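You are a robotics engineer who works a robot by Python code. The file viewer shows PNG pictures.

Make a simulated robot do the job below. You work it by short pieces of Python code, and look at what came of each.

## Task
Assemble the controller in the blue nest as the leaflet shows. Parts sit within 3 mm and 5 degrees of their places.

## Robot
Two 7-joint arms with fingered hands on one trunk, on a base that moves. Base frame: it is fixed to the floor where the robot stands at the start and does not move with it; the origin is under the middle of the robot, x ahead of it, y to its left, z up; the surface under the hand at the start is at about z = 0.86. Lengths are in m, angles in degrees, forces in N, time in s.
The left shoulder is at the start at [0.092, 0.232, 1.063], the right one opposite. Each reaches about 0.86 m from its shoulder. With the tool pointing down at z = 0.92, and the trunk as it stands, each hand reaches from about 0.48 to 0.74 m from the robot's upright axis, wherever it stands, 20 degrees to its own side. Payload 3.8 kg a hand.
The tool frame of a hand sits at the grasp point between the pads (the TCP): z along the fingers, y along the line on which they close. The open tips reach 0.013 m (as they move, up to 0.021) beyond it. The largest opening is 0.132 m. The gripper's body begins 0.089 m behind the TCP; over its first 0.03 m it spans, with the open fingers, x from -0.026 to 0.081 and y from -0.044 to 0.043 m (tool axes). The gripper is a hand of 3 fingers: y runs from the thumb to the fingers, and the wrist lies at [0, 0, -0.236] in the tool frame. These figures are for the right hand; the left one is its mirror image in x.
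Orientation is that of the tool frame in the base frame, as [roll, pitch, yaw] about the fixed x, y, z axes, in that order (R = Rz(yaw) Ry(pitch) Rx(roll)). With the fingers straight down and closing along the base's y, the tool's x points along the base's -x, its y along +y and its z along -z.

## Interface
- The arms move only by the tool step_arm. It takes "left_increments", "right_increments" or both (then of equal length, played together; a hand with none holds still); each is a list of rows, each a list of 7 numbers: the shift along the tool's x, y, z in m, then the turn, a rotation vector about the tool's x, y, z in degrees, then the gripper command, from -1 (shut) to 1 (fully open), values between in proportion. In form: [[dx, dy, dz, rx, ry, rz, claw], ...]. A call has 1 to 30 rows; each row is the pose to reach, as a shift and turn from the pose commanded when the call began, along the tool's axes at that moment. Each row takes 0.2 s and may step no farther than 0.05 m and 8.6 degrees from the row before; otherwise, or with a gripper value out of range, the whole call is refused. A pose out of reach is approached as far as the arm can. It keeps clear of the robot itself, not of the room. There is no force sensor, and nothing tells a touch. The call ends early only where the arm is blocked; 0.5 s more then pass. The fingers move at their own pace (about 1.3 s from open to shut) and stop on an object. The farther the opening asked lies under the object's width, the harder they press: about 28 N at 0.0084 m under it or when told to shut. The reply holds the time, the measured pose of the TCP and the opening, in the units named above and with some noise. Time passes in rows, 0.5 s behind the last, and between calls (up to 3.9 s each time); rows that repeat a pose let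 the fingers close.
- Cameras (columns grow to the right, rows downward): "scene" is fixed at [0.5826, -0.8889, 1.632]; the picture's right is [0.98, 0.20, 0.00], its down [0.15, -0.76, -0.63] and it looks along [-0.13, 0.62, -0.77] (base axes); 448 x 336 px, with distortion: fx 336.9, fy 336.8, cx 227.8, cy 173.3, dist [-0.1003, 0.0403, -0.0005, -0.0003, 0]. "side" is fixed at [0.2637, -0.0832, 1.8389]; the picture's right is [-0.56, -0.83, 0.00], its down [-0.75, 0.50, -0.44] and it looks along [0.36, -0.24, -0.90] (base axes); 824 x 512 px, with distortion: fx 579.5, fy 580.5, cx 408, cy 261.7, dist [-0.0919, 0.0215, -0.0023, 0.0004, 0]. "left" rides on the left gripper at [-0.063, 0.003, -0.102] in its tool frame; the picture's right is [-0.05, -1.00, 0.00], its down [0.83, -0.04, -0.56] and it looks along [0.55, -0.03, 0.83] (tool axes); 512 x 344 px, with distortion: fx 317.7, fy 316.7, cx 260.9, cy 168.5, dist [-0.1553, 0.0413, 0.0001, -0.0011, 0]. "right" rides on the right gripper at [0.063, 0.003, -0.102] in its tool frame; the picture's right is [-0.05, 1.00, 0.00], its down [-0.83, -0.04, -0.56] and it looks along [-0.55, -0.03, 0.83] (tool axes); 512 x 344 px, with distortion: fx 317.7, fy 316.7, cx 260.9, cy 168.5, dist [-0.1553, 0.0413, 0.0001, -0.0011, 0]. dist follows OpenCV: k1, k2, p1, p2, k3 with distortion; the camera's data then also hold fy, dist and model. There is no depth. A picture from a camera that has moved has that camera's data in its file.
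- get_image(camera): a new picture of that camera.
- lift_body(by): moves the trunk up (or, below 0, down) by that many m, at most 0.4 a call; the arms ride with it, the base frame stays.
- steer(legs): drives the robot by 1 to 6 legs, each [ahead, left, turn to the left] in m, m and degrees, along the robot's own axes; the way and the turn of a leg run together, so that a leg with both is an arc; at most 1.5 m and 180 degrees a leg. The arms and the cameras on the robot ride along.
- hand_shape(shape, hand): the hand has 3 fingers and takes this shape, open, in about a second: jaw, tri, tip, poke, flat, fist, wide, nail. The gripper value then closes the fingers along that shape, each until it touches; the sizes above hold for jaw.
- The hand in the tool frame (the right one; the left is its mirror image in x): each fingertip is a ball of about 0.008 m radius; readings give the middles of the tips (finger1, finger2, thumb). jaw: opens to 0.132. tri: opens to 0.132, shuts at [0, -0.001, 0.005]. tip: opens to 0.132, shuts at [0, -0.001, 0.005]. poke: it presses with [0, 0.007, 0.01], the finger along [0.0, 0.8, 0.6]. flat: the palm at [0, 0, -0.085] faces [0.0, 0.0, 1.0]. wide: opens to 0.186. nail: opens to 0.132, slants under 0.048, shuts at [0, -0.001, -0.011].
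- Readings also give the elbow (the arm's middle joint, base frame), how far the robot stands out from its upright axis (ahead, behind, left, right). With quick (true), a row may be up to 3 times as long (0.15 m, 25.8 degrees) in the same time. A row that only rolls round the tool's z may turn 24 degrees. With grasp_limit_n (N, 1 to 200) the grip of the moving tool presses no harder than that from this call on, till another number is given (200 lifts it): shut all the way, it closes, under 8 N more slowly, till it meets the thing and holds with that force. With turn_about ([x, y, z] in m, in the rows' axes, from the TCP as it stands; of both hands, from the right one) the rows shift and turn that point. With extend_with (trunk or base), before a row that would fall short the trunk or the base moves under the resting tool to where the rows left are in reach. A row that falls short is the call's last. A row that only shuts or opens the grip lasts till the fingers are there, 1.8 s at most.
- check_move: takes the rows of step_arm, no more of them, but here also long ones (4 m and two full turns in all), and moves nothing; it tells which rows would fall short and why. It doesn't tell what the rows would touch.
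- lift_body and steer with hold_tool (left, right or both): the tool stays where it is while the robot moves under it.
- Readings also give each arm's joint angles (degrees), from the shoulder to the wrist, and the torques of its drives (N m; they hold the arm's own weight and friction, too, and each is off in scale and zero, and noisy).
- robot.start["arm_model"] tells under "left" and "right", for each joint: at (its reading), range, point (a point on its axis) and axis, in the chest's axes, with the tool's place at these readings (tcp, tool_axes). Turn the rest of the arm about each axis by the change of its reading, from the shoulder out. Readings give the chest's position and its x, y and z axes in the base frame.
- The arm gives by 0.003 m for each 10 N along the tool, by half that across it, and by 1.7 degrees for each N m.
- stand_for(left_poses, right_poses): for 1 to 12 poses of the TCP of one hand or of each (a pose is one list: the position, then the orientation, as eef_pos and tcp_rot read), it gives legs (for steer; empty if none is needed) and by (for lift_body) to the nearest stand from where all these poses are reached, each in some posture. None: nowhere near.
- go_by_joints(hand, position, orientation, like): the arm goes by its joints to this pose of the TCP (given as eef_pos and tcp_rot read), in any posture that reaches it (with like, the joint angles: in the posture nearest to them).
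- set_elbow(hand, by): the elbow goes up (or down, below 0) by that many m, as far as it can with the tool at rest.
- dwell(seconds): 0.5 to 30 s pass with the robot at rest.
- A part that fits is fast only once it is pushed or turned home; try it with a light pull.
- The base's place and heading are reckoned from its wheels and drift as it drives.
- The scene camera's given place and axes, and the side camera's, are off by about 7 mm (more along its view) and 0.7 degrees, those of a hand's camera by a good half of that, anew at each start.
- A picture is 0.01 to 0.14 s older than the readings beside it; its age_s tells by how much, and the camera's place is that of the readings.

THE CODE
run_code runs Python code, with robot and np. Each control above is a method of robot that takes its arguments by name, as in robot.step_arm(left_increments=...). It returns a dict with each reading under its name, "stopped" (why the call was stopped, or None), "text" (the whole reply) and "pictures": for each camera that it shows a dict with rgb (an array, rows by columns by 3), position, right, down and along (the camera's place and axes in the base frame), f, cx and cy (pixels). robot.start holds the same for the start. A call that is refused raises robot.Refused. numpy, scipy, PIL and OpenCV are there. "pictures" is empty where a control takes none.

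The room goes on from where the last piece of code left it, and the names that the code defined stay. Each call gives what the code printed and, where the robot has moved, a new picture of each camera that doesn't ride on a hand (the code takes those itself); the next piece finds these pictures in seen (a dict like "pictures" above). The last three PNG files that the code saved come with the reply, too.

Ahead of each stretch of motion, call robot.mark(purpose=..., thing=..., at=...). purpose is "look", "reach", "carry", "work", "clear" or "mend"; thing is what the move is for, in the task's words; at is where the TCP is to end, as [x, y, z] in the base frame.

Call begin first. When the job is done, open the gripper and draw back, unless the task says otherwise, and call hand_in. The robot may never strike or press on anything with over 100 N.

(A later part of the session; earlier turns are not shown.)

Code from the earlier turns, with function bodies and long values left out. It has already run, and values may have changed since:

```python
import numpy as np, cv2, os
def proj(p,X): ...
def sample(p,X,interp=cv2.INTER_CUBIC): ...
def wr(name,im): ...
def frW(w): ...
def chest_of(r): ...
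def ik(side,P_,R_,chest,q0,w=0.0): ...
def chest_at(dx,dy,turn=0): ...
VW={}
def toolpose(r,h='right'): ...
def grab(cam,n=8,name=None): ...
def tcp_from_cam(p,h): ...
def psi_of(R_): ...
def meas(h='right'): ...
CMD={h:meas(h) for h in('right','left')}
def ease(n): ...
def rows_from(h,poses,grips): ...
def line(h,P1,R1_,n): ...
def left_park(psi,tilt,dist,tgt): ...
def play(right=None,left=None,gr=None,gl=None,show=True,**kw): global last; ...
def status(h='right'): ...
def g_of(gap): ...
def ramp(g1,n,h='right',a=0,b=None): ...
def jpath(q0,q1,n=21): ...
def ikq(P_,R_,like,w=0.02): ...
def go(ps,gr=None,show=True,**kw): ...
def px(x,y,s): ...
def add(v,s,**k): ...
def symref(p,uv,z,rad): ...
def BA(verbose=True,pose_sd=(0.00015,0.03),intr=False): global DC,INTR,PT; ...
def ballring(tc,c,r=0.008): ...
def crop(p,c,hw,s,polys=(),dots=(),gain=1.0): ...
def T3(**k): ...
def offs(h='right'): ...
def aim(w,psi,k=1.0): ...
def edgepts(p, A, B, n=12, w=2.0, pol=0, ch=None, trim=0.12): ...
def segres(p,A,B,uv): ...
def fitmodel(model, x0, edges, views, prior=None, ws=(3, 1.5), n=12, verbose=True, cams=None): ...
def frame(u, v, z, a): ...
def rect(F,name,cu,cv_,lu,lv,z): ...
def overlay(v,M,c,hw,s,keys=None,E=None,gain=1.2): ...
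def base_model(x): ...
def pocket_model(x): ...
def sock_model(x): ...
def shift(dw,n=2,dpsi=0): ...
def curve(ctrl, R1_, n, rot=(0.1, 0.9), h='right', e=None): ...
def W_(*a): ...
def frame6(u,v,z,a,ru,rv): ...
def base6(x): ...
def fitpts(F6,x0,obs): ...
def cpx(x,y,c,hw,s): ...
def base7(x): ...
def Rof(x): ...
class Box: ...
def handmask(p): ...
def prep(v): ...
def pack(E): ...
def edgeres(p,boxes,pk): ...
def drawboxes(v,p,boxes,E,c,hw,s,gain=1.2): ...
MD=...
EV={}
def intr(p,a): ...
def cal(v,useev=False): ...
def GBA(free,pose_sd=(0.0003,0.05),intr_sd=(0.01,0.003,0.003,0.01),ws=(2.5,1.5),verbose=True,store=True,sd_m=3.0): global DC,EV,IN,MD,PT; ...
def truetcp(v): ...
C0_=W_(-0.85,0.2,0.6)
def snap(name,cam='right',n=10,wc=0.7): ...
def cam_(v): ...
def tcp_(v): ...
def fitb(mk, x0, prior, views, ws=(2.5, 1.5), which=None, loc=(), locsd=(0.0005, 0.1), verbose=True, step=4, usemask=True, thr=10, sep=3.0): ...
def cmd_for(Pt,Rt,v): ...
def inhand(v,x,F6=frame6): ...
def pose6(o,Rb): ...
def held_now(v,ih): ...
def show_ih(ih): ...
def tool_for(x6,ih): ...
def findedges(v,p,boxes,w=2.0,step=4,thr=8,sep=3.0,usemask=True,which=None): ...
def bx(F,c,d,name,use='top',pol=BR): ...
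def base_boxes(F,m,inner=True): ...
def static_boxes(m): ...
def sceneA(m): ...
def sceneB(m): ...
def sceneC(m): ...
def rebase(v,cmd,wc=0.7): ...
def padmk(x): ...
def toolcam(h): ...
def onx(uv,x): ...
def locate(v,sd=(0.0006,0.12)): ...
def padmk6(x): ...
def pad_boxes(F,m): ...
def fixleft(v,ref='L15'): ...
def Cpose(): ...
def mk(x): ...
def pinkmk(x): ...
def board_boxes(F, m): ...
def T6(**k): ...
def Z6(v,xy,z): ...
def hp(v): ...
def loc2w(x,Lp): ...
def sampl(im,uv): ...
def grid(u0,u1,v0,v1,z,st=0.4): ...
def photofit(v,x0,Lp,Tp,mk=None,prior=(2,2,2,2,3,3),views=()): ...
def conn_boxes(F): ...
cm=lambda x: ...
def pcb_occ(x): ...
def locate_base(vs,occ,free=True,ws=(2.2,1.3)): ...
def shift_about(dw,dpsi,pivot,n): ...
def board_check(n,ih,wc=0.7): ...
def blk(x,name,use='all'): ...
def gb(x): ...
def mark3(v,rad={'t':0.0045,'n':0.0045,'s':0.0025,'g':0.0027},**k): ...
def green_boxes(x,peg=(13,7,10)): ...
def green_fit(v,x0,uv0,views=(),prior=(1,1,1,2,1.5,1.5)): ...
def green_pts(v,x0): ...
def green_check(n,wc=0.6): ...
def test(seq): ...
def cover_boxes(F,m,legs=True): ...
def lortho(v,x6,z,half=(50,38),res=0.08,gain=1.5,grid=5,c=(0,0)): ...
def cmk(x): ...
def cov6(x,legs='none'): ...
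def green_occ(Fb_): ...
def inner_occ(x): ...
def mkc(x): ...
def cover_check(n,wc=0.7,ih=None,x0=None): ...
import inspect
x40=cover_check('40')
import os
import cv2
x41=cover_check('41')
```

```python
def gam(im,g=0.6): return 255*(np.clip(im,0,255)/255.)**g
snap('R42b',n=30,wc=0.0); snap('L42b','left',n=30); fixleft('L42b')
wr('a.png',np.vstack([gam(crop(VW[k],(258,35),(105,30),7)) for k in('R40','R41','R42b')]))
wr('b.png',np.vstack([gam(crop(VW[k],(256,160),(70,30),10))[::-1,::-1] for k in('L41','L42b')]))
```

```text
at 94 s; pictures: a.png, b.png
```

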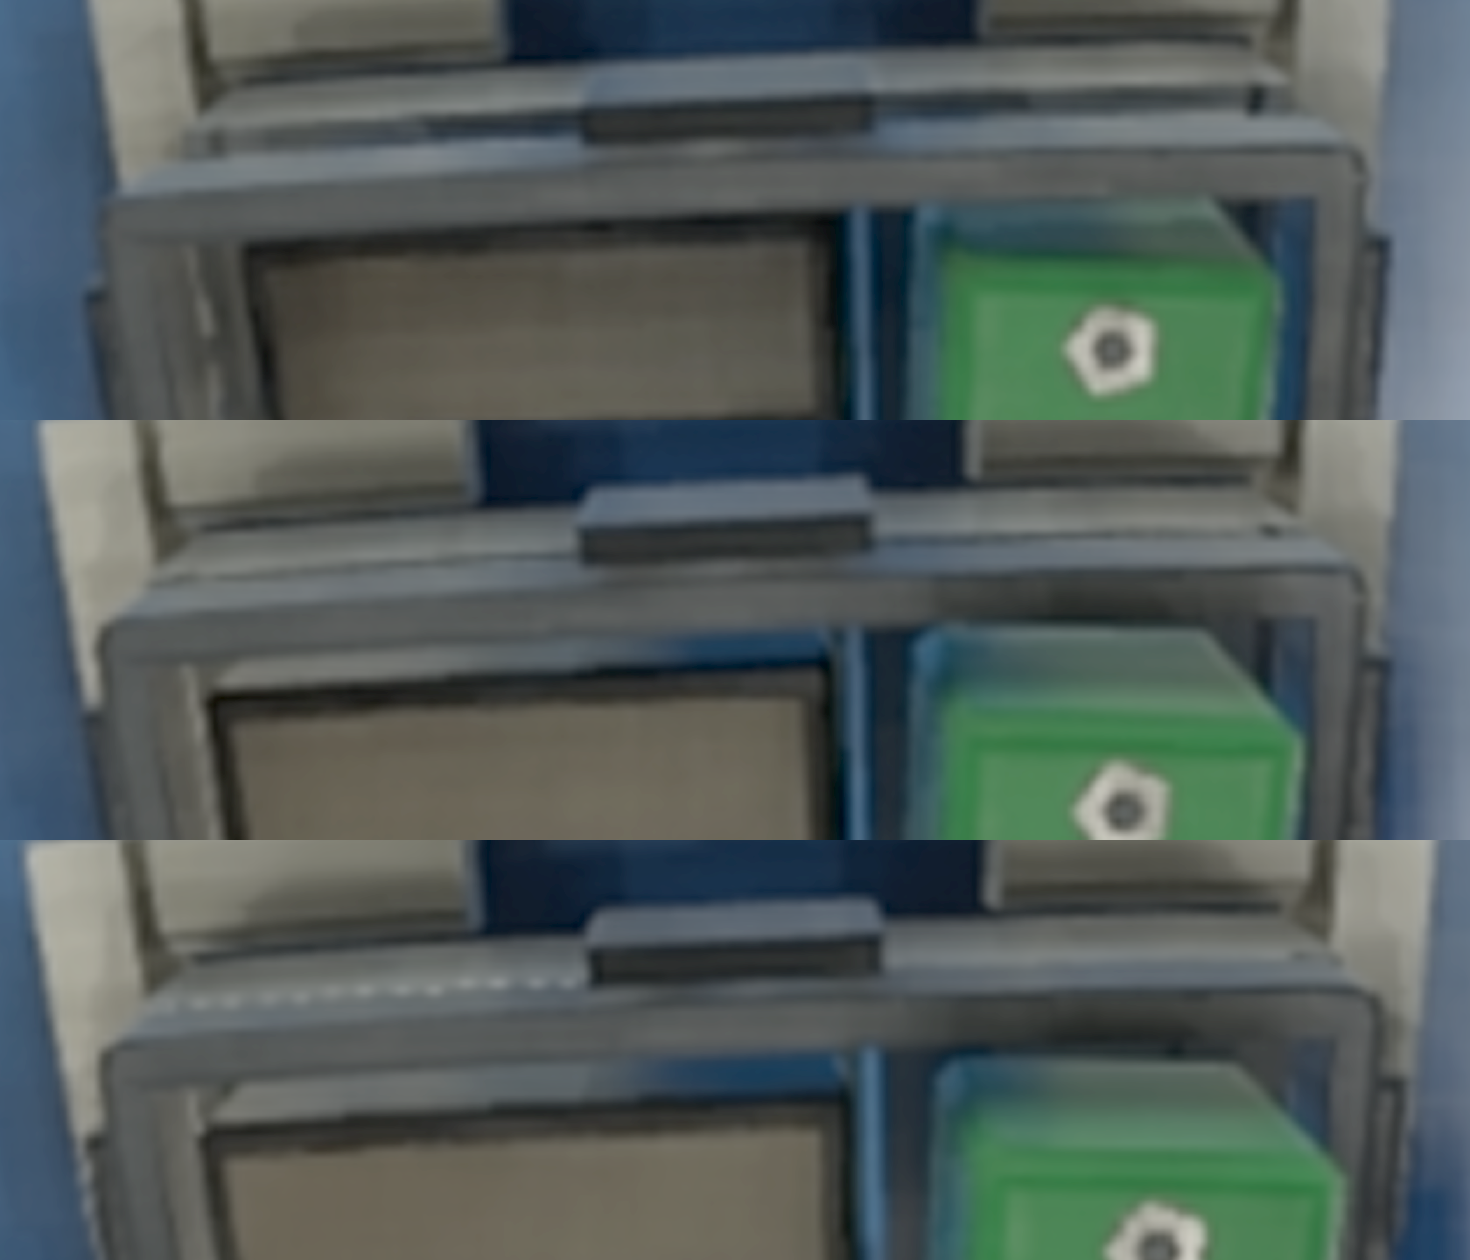

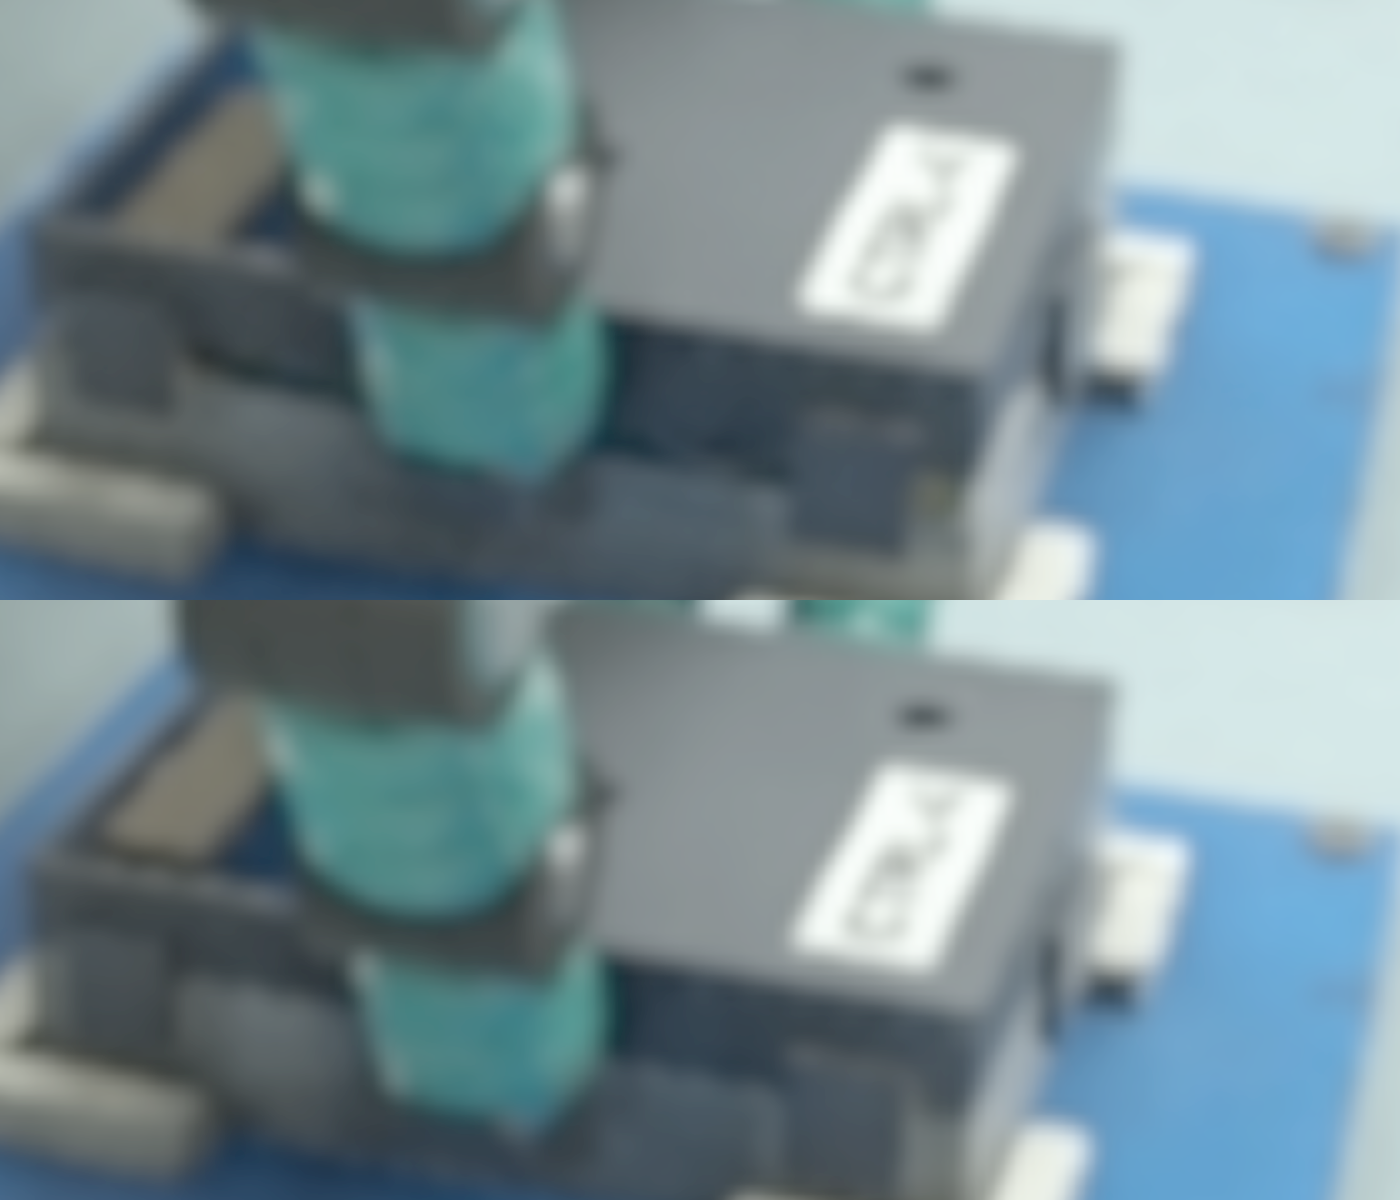

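```python
def sideortho(v,x6,vv,ur=(-50,50),zr=(-30,4),res=0.07,g=0.6,lo=10,hi=120,axis='v'):
    uu=np.arange(ur[1],ur[0],-res); zz=np.arange(zr[1],zr[0],-res)
    U,Z=np.meshgrid(uu,zz)
    Lp=np.stack([U,np.full_like(U,vv),Z],-1) if axis=='v' else np.stack([np.full_like(U,vv),U,Z],-1)
    im=sample(cam_(v),loc2w(x6,Lp.reshape(-1,3)).reshape(Lp.shape))
    im=np.clip((im-lo)/(hi-lo),0,1)**g*255; im=im.astype(np.uint8).copy()
    for a in range(int(zr[0]),int(zr[1]),2):
        y=int((zr[1]-a)/res)
        for x in range(0,im.shape[1],200): cv2.line(im,(x,y),(x+12,y),(255,255,0),1)
        cv2.putText(im,str(a),(14,y+4),0,.4,(255,0,0),1)
    return im
x42=cover_check('42b')
wr('a.png',np.vstack([sideortho('L40',x40[4:],29.8,zr=(-24,2)),sideortho('L41',x41[4:],29.8,zr=(-24,2)),sideortho('L42b',x42[4:],29.8,zr=(-24,2))]))
os.remove('b.png')
```

```text
x [613.65   3.97 884.68  -0.24 613.56   3.87 895.87   0.2   -0.34   0.39] sd [0.1  0.5  0.03 0.24 0.07 0.09 0.13 0.09 0.24 0.15]
   R42b 404 med 0.17 [ 0.15 -0.14  0.26  0.05 -0.03 -0.05]
   L42b 168 med 0.35 [-0.57  0.05 -0.36 -0.02  0.04  0.03]
in hand [ 3.26  0.29 -2.81] [-0.23 -0.52 -0.28]
TCP [610.3      4.1557 893.0533] cmd [610.2294   3.6261 887.942 ]
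at 94 s; pictures: a.png
```

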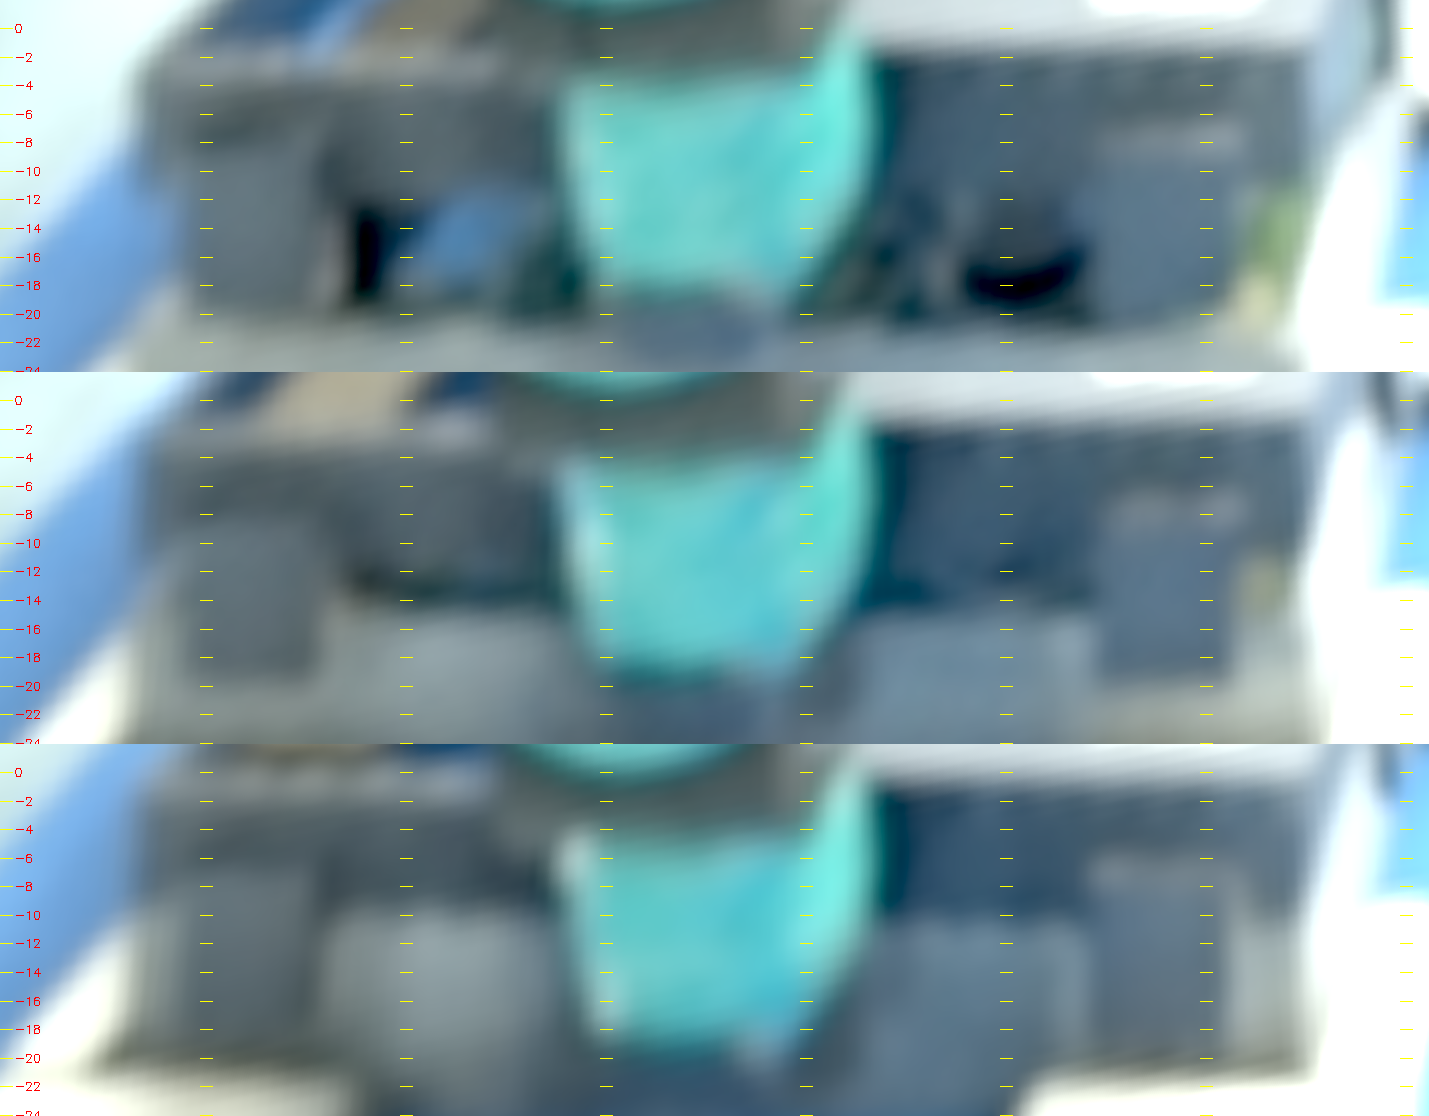

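```python
print(Cpose(), MD)
for k in('L36','L40','L41','L42b'): print(k,EV.get(k))
xb=np.array([613.6,3.9,884.7,0,0,0])
ims=[]
for k in('L35','L36','L40','L41','L42b'):
    ims.append(sideortho(k,xb,30,zr=(-7,13),res=0.08,hi=150))
wr('a.png',np.vstack(ims))
```

```text
[613.36, 3.97, np.float64(884.6790675850559), -0.11] {'nu': np.float64(613.7907527315766), 'nv': np.float64(3.5624784877684377), 'nz': np.float64(868.0590678918206), 'na': np.float64(-0.18428258012710974), 'nl': np.float64(139.0906575987122), 'nw': np.float64(118.99492056382006), 'tz': 861.7, 'biu': np.float64(43.76951704636125), 'biv': np.float64(31.76600682008307), 'bt': np.float64(5.3645817905084066), 'bh': np.float64(6.610639554307714), 'bgu': np.float64(23.968484512886967), 'bgv': np.float64(13.846692786327923), 'ru': np.float64(612.5476111438785), 'rv': np.float64(-235.96829214569124), 'rz': np.float64(865.6979008019226), 'ra': np.float64(-0.28054712951121713), 'rl': np.float64(109.39638224255094), 'rw': np.float64(198.84913945255641), 'L': 84, 'W': 60, 'H': 16, 't': np.float64(1.5439212852454578), 'Au': np.float64(774.7616819094208), 'Av': np.float64(-134.06861397342988), 'Az': np.float64(876.5584644261121), 'Aa': np.float64(4.5383878982341175), 'Bu': np.float64(670.7788723344996), 'Bv': np.float64(-74.47681280959543), 'Bz': np.float64(881.7772179383376), 'Ba': np.float64(-2.6153177164575565), 'Bru': np.float64(9.911125787579628), 'Brv': np.float64(0.5403722841778623), 'fz': -13.4, 'po': np.float64(31.109623932054603), 'pi': np.float64(28.910912377610487), 'pz': np.float64(-9.554565764542104), 'pu': np.float64(-9.99911971812777), 'pv': np.float64(-0.012636218966454124), 'sz': np.float64(-0.06766490543587989), 'su': np.float64(27.060277296235945), 'sv': np.float64(-17.19954752360949), 'sow': np.float64(20.810801201291266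), 'siw': np.float64(9.821881331726296), 'sol': np.float64(24.80164521642342), 'sil': np.float64(15.467185948882177), 'oz': np.float64(-4.632455003089694), 'ou': np.float64(-35.57435482447543), 'ov': np.float64(23.374177064388363), 'od': np.float64(7.634157462610997), 'Cu': 613.36, 'Cv': 3.97, 'Cz': np.float64(884.6790675850559), 'Ca': -0.11}
L36 [ 0.0002  0.0005  0.0005 -0.0008  0.0004  0.0013]
L40 [ 0.0003  0.0003  0.0004 -0.0017  0.0004  0.0019]
L41 [ 0.0003  0.0004  0.0004 -0.0011  0.0005  0.0008]
L42b [-0.0004  0.0005  0.     -0.001   0.001   0.0012]
at 94 s; pictures: a.png
```

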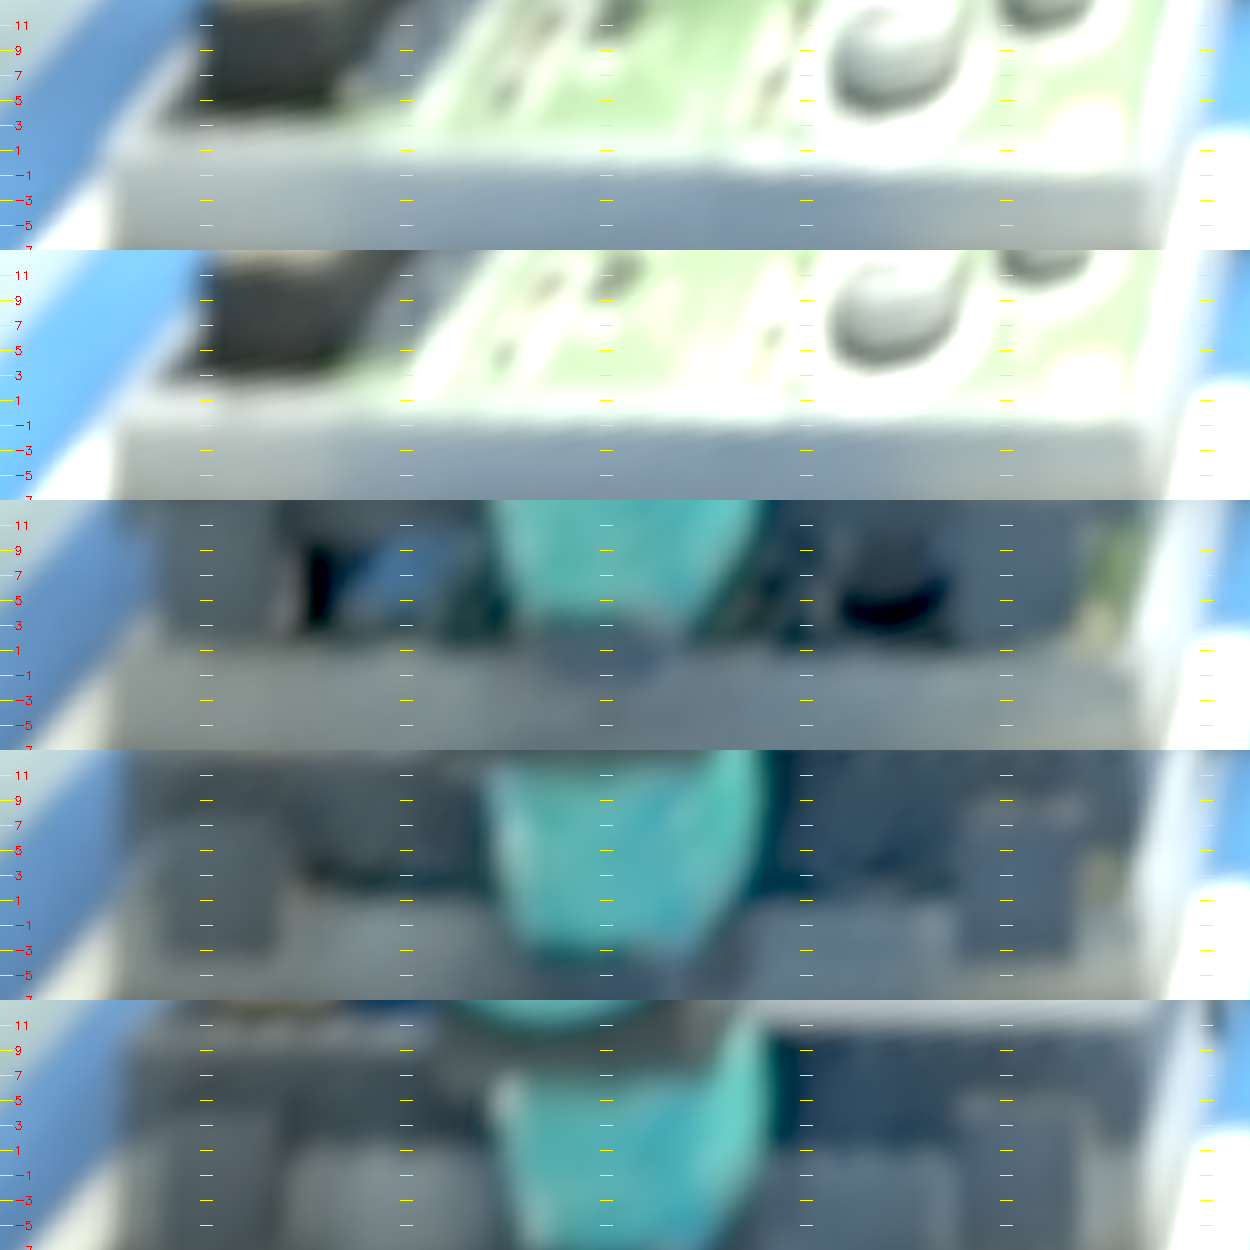

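```python
robot.mark(purpose='work',thing='cover',at=W_(610.2,3.6,883.0).tolist())
go(shift((0,0,-5),3,0),grasp_limit_n=26,show=False); status()
snap('R43',wc=0.0,n=20); snap('L43','left',n=20); fixleft('L43'); x43=cover_check('43',x0=x42[4:])
wr('b.png',np.vstack([sideortho(k,xb,30,zr=(-7,13),res=0.08,hi=150) for k in('L36','L42b','L43')]))
```

```text
t 94.4 TCP W [610.848    4.6275 893.6427] psi 179.96 | meas-cmd mm [-0.2314  1.2014 11.3007] rot [-0.12 -0.32 -0.29]
  read-cam [ 1.6236 -0.1391 -1.1427] gap 0.0545 tips [[0.0121, 0.0357, 0.0049], [-0.0118, 0.0358, 0.0046], [0.0, -0.0342, 0.0029]]
  q [122.7, 51.5, -74.1, 111.6, -78.7, 90.7, 3.6] tau [5.27, 1.9, -0.09, 2.02, 0.12, -0.04, 0.17] chest [0.2069, -0.0731, 1.0504]
x [613.74   3.97 884.68   0.06 613.59   3.57 896.03  -0.33   0.03   0.11] sd [0.09 0.5  0.03 0.22 0.07 0.08 0.12 0.08 0.24 0.14]
   R43 428 med 0.18 [ 0.46 -0.52  1.25 -0.04 -0.04  0.04]
   L43 166 med 0.36 [-1.08  0.05 -0.35 -0.03  0.04  0.02]
in hand [ 3.11  0.7  -3.65] [ 0.13 -0.39  0.24]
TCP [610.4991   4.264  892.3574] cmd [610.2294   3.6261 882.942 ]
at 94 s; pictures: scene, side, a.png, b.png
```

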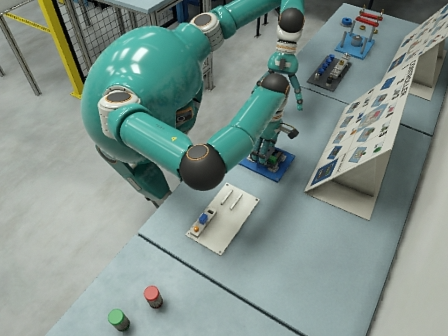

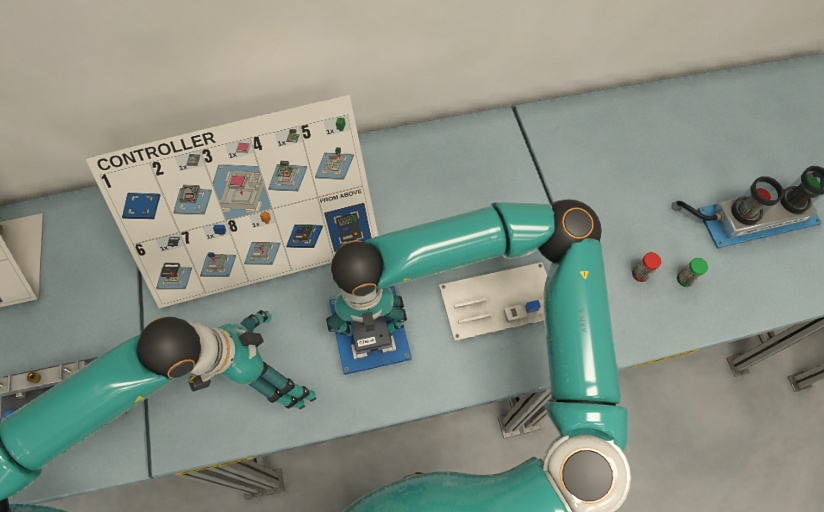

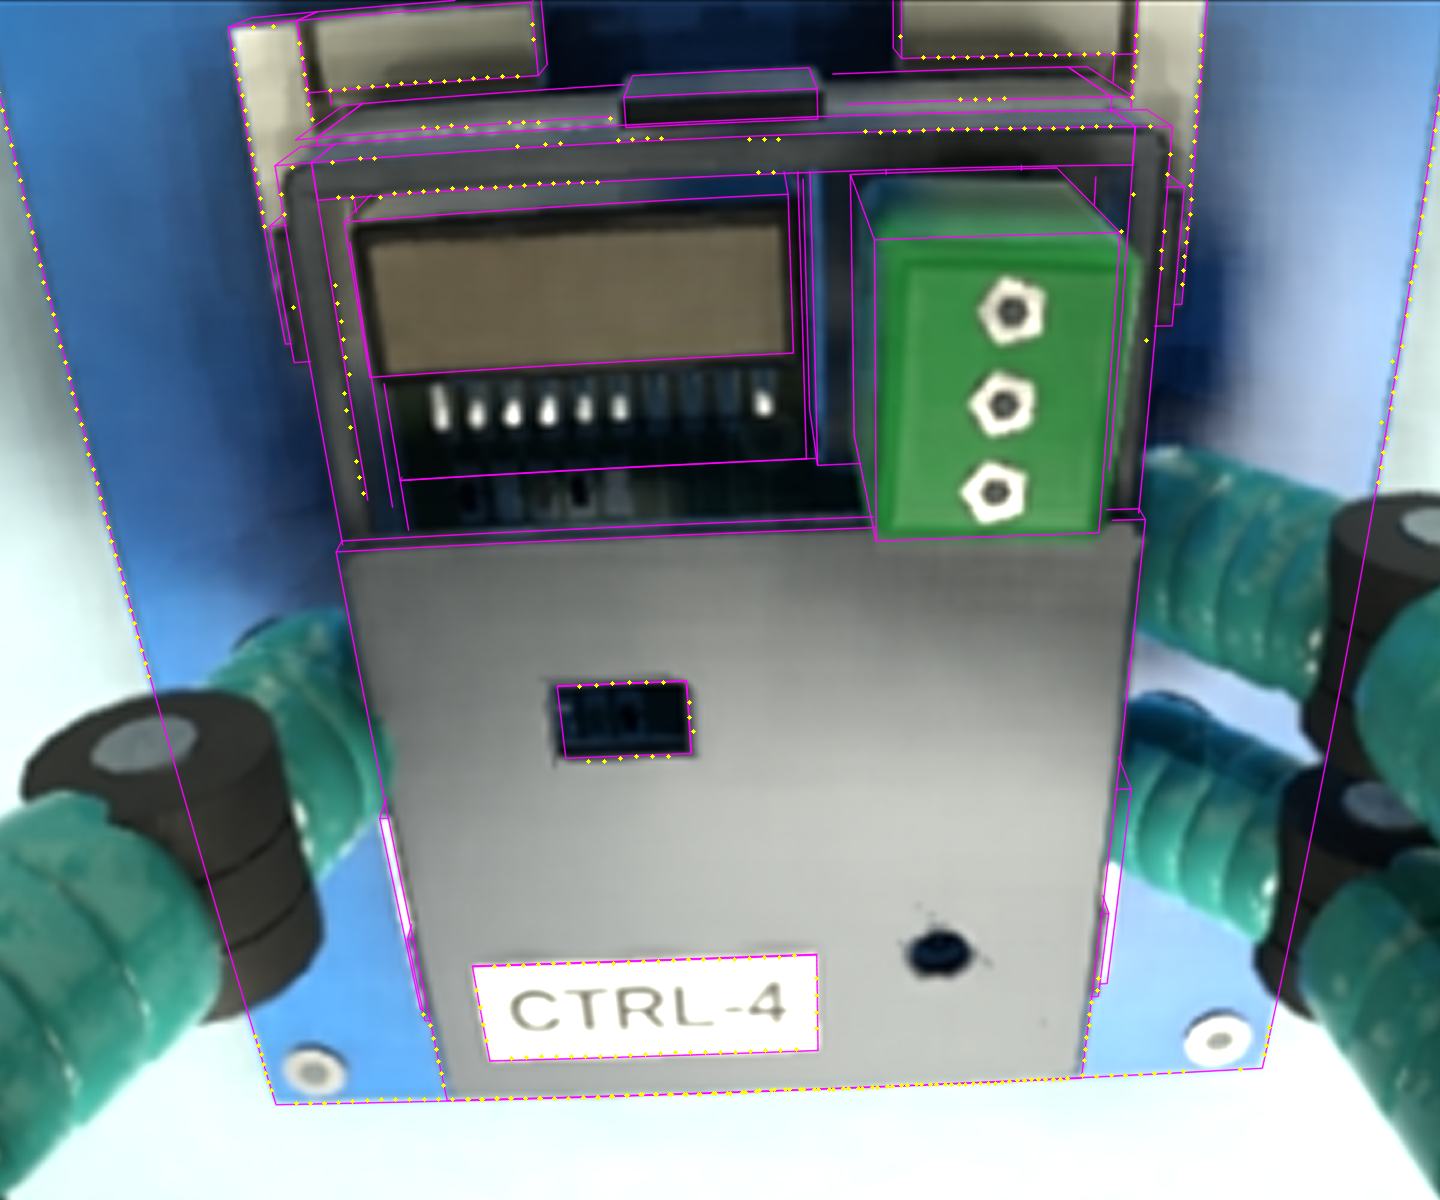

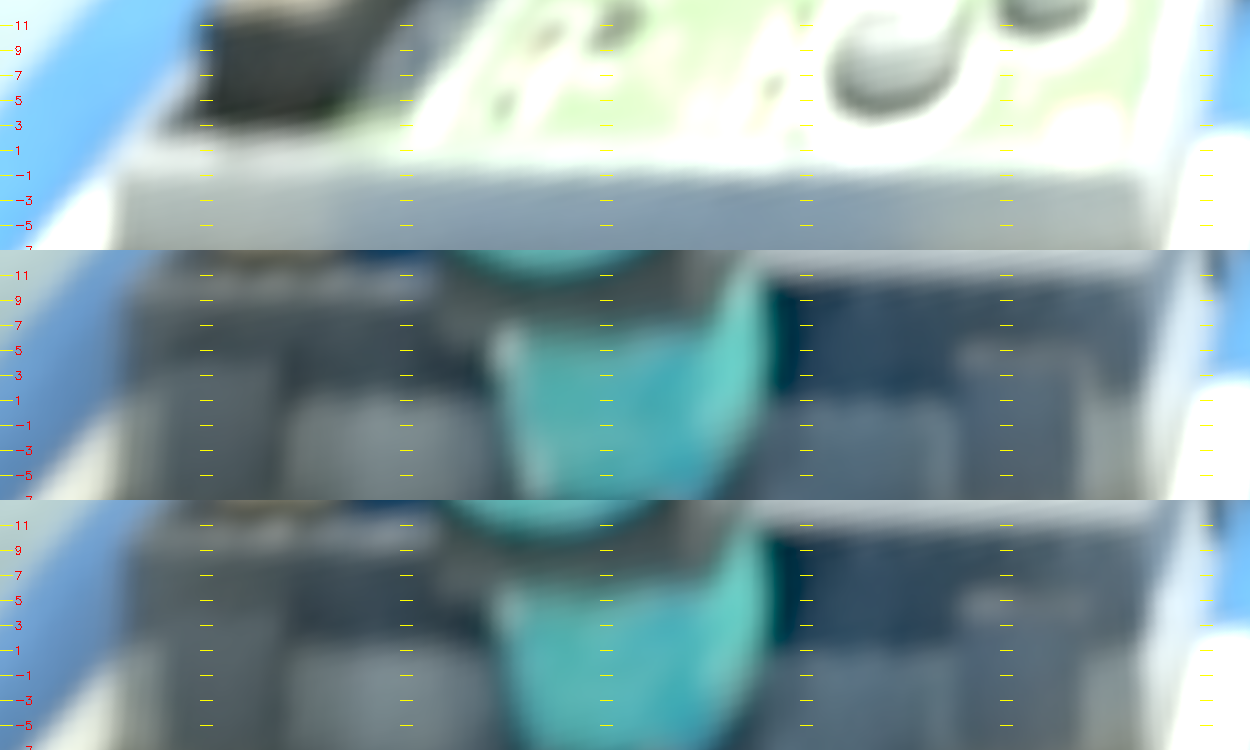

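```python
import matplotlib
print('mpl ok')
```

```text
Traceback (most recent call last):
  File "code82", line 1, in <module>
    import matplotlib
ModuleNotFoundError: No module named 'matplotlib'
at 94 s; pictures: none, as the robot has not moved
```

```python
def reg(k,ref='L36'):
    A=np.asarray(VW[ref]['rgb'],np.float32); Bm=np.asarray(VW[k]['rgb'],np.float32)
    # blue-ness image, registered on nest plate edges and brackets
    def f(I): 
        g=I[...,0]/ (np.median(I[150:200,150:175,0])); return cv2.GaussianBlur(g,(0,0),0.7)
    m=np.zeros(A.shape[:2],np.uint8)
    for (u,v,z,r) in [(544,-56,868,14),(544,63,868,14),(544,0,868,8),(544,30,868,8),(683,63,868,14),(614,63,868,8),(580,63,868,8),(650,63,868,8),(566,38,875,7),(660,38,875,6),(566,-28,875,6)]:
        p=proj(cam_(ref),W_(u,v,z)); cv2.circle(m,(int(p[0]),int(p[1])),r,255,-1)
    w=np.eye(2,3,dtype=np.float32)
    cc,w=cv2.findTransformECC(f(A),f(Bm),w,cv2.MOTION_EUCLIDEAN,(3,200,1e-7),m,1)
    return w,cc
def prof(k,u0,u1,zr=(-8,24),ref='L36',vv=30):
    w,cc=reg(k,ref)
    zz=np.arange(zr[0],zr[1],0.1); uu=np.linspace(u0,u1,15); U,Z=np.meshgrid(uu,zz)
    P=loc2w(xb,np.stack([U,np.full_like(U,vv),Z],-1).reshape(-1,3)); p=proj(cam_(ref),P); p=p@w[:,:2].T+w[:,2]
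    I=np.asarray(VW[k]['rgb'],np.float32); s=cv2.remap(I,p[:,0].reshape(U.shape).astype(np.float32),p[:,1].reshape(U.shape).astype(np.float32),cv2.INTER_CUBIC)
    return zz,s.mean(1).mean(-1)
def plot(curves,xr,yr,W=1200,H=380):
    im=np.full((H,W,3),255,np.uint8); cols=[(0,0,0),(255,0,0),(0,160,0),(0,0,255),(200,0,200),(0,170,170)]
    for a in np.arange(np.ceil(xr[0]),xr[1]):
        x=int((a-xr[0])/(xr[1]-xr[0])*W); cv2.line(im,(x,0),(x,H),(225,225,225),1); cv2.putText(im,'%d'%a,(x-6,H-4),0,.35,(0,0,0),1)
    for i,(n,x,y) in enumerate(curves):
        q=np.stack([(x-xr[0])/(xr[1]-xr[0])*W,H-(y-yr[0])/(yr[1]-yr[0])*H],-1); cv2.polylines(im,[np.round(q*16).astype(np.int32)],False,cols[i%6],1,cv2.LINE_AA,4); cv2.putText(im,n,(5+60*i,14),0,.45,cols[i%6],1)
    return im
ks=['L36','L40','L41','L42b','L43']
for k in ks: print(k,reg(k))
wr('a.png',np.vstack([plot([(k,*prof(k,a,b)) for k in ks],(-8,24),(10,190)) for a,b in[(-24,-15),(-40.5,-38.5),(14,22)]]))
```

```text
L36 (array([[ 1., -0.,  0.],
       [ 0.,  1., -0.]], dtype=float32), 1.0000000044854829)
L40 (array([[ 1.    , -0.0016,  0.4403],
       [ 0.0016,  1.    , -0.3895]], dtype=float32), 0.958271130365733)
L41 (array([[ 1.    , -0.002 ,  0.4323],
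       [ 0.002 ,  1.    , -0.3941]], dtype=float32), 0.9629393323208549)
L42b (array([[ 1.    , -0.0005,  0.7577],
       [ 0.0005,  1.    , -0.0764]], dtype=float32), 0.9627706686095621)
L43 (array([[ 1.    , -0.0005,  1.2721],
       [ 0.0005,  1.    , -0.138 ]], dtype=float32), 0.9650059350396412)
at 94 s; pictures: a.png
```

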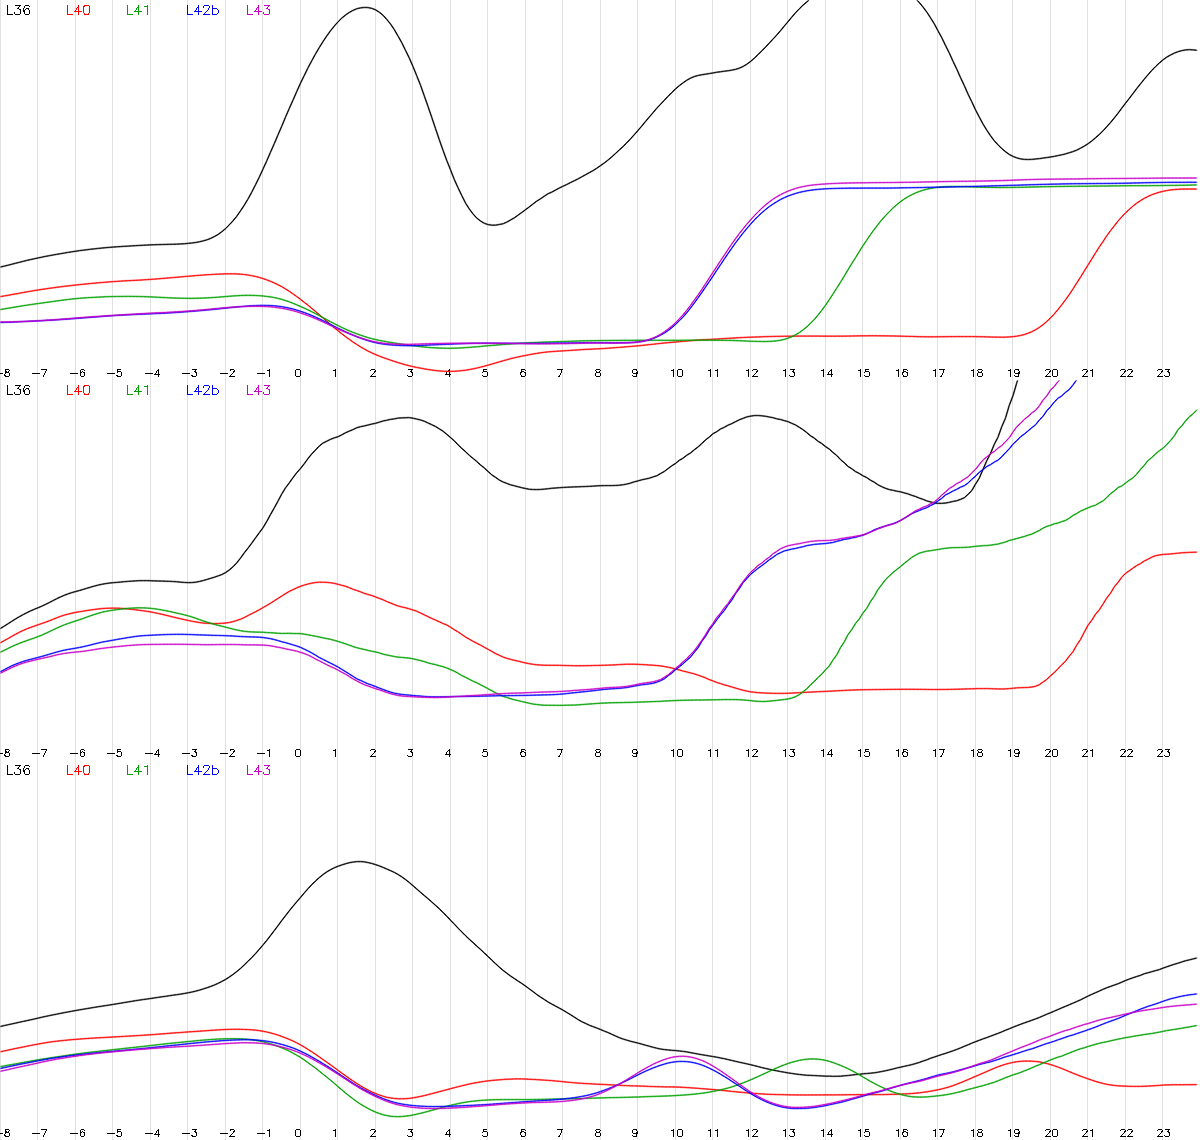

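```python
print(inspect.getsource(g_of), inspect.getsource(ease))
robot.mark(purpose='reach',thing='cover',at=W_(606.5,3.6,912).tolist())
P0,R0=CMD['right']
def Pc_(u,v,z): return W_(u,v,z)-C0_
zs=[886,890,893,893.6,894.5,899,906,913,918,920.5,920.5,918.5,915,912.5]
us=[610.23]*6+[610,609.3,608.2,607.2,606.6,606.5,606.5,606.5]
gaps=[None,None,None,0.068,0.068,0.068,0.068,0.068,0.062,0.045,0.028,0.016,0.016,0.016]
ps=[(Pc_(u,3.63,z),R0) for u,z in zip(us,zs)]
gr=[-1 if g is None else g_of(g) for g in gaps]
go(ps,gr=gr,show=False); status()
snap('R44'); snap('L44','left',n=20); fixleft('L44'); x44=cover_check('44',x0=x43[4:])
wr('c.png',np.vstack([plot([(k,*prof(k,a,b)) for k in ['L36','L43','L44']],(-8,24),(10,190)) for a,b in[(-24,-15),(14,22)]]))
```

```text
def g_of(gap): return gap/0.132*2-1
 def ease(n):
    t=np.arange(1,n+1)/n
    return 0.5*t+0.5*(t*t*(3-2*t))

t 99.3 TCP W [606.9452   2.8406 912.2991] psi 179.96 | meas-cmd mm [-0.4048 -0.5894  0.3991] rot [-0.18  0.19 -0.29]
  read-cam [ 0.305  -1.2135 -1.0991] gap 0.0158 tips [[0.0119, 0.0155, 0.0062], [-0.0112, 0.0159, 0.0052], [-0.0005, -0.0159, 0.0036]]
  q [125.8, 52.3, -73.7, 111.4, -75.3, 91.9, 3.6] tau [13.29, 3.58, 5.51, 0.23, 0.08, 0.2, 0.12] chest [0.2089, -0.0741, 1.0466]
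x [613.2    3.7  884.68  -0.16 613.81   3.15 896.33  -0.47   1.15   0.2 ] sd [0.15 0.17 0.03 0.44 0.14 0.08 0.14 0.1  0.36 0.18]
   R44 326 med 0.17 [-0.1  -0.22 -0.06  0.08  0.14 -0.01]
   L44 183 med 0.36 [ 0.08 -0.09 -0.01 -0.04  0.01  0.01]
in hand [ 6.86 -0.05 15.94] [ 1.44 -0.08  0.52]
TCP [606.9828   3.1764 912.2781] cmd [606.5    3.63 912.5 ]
at 99 s; pictures: scene, side, a.png, b.png, c.png
```

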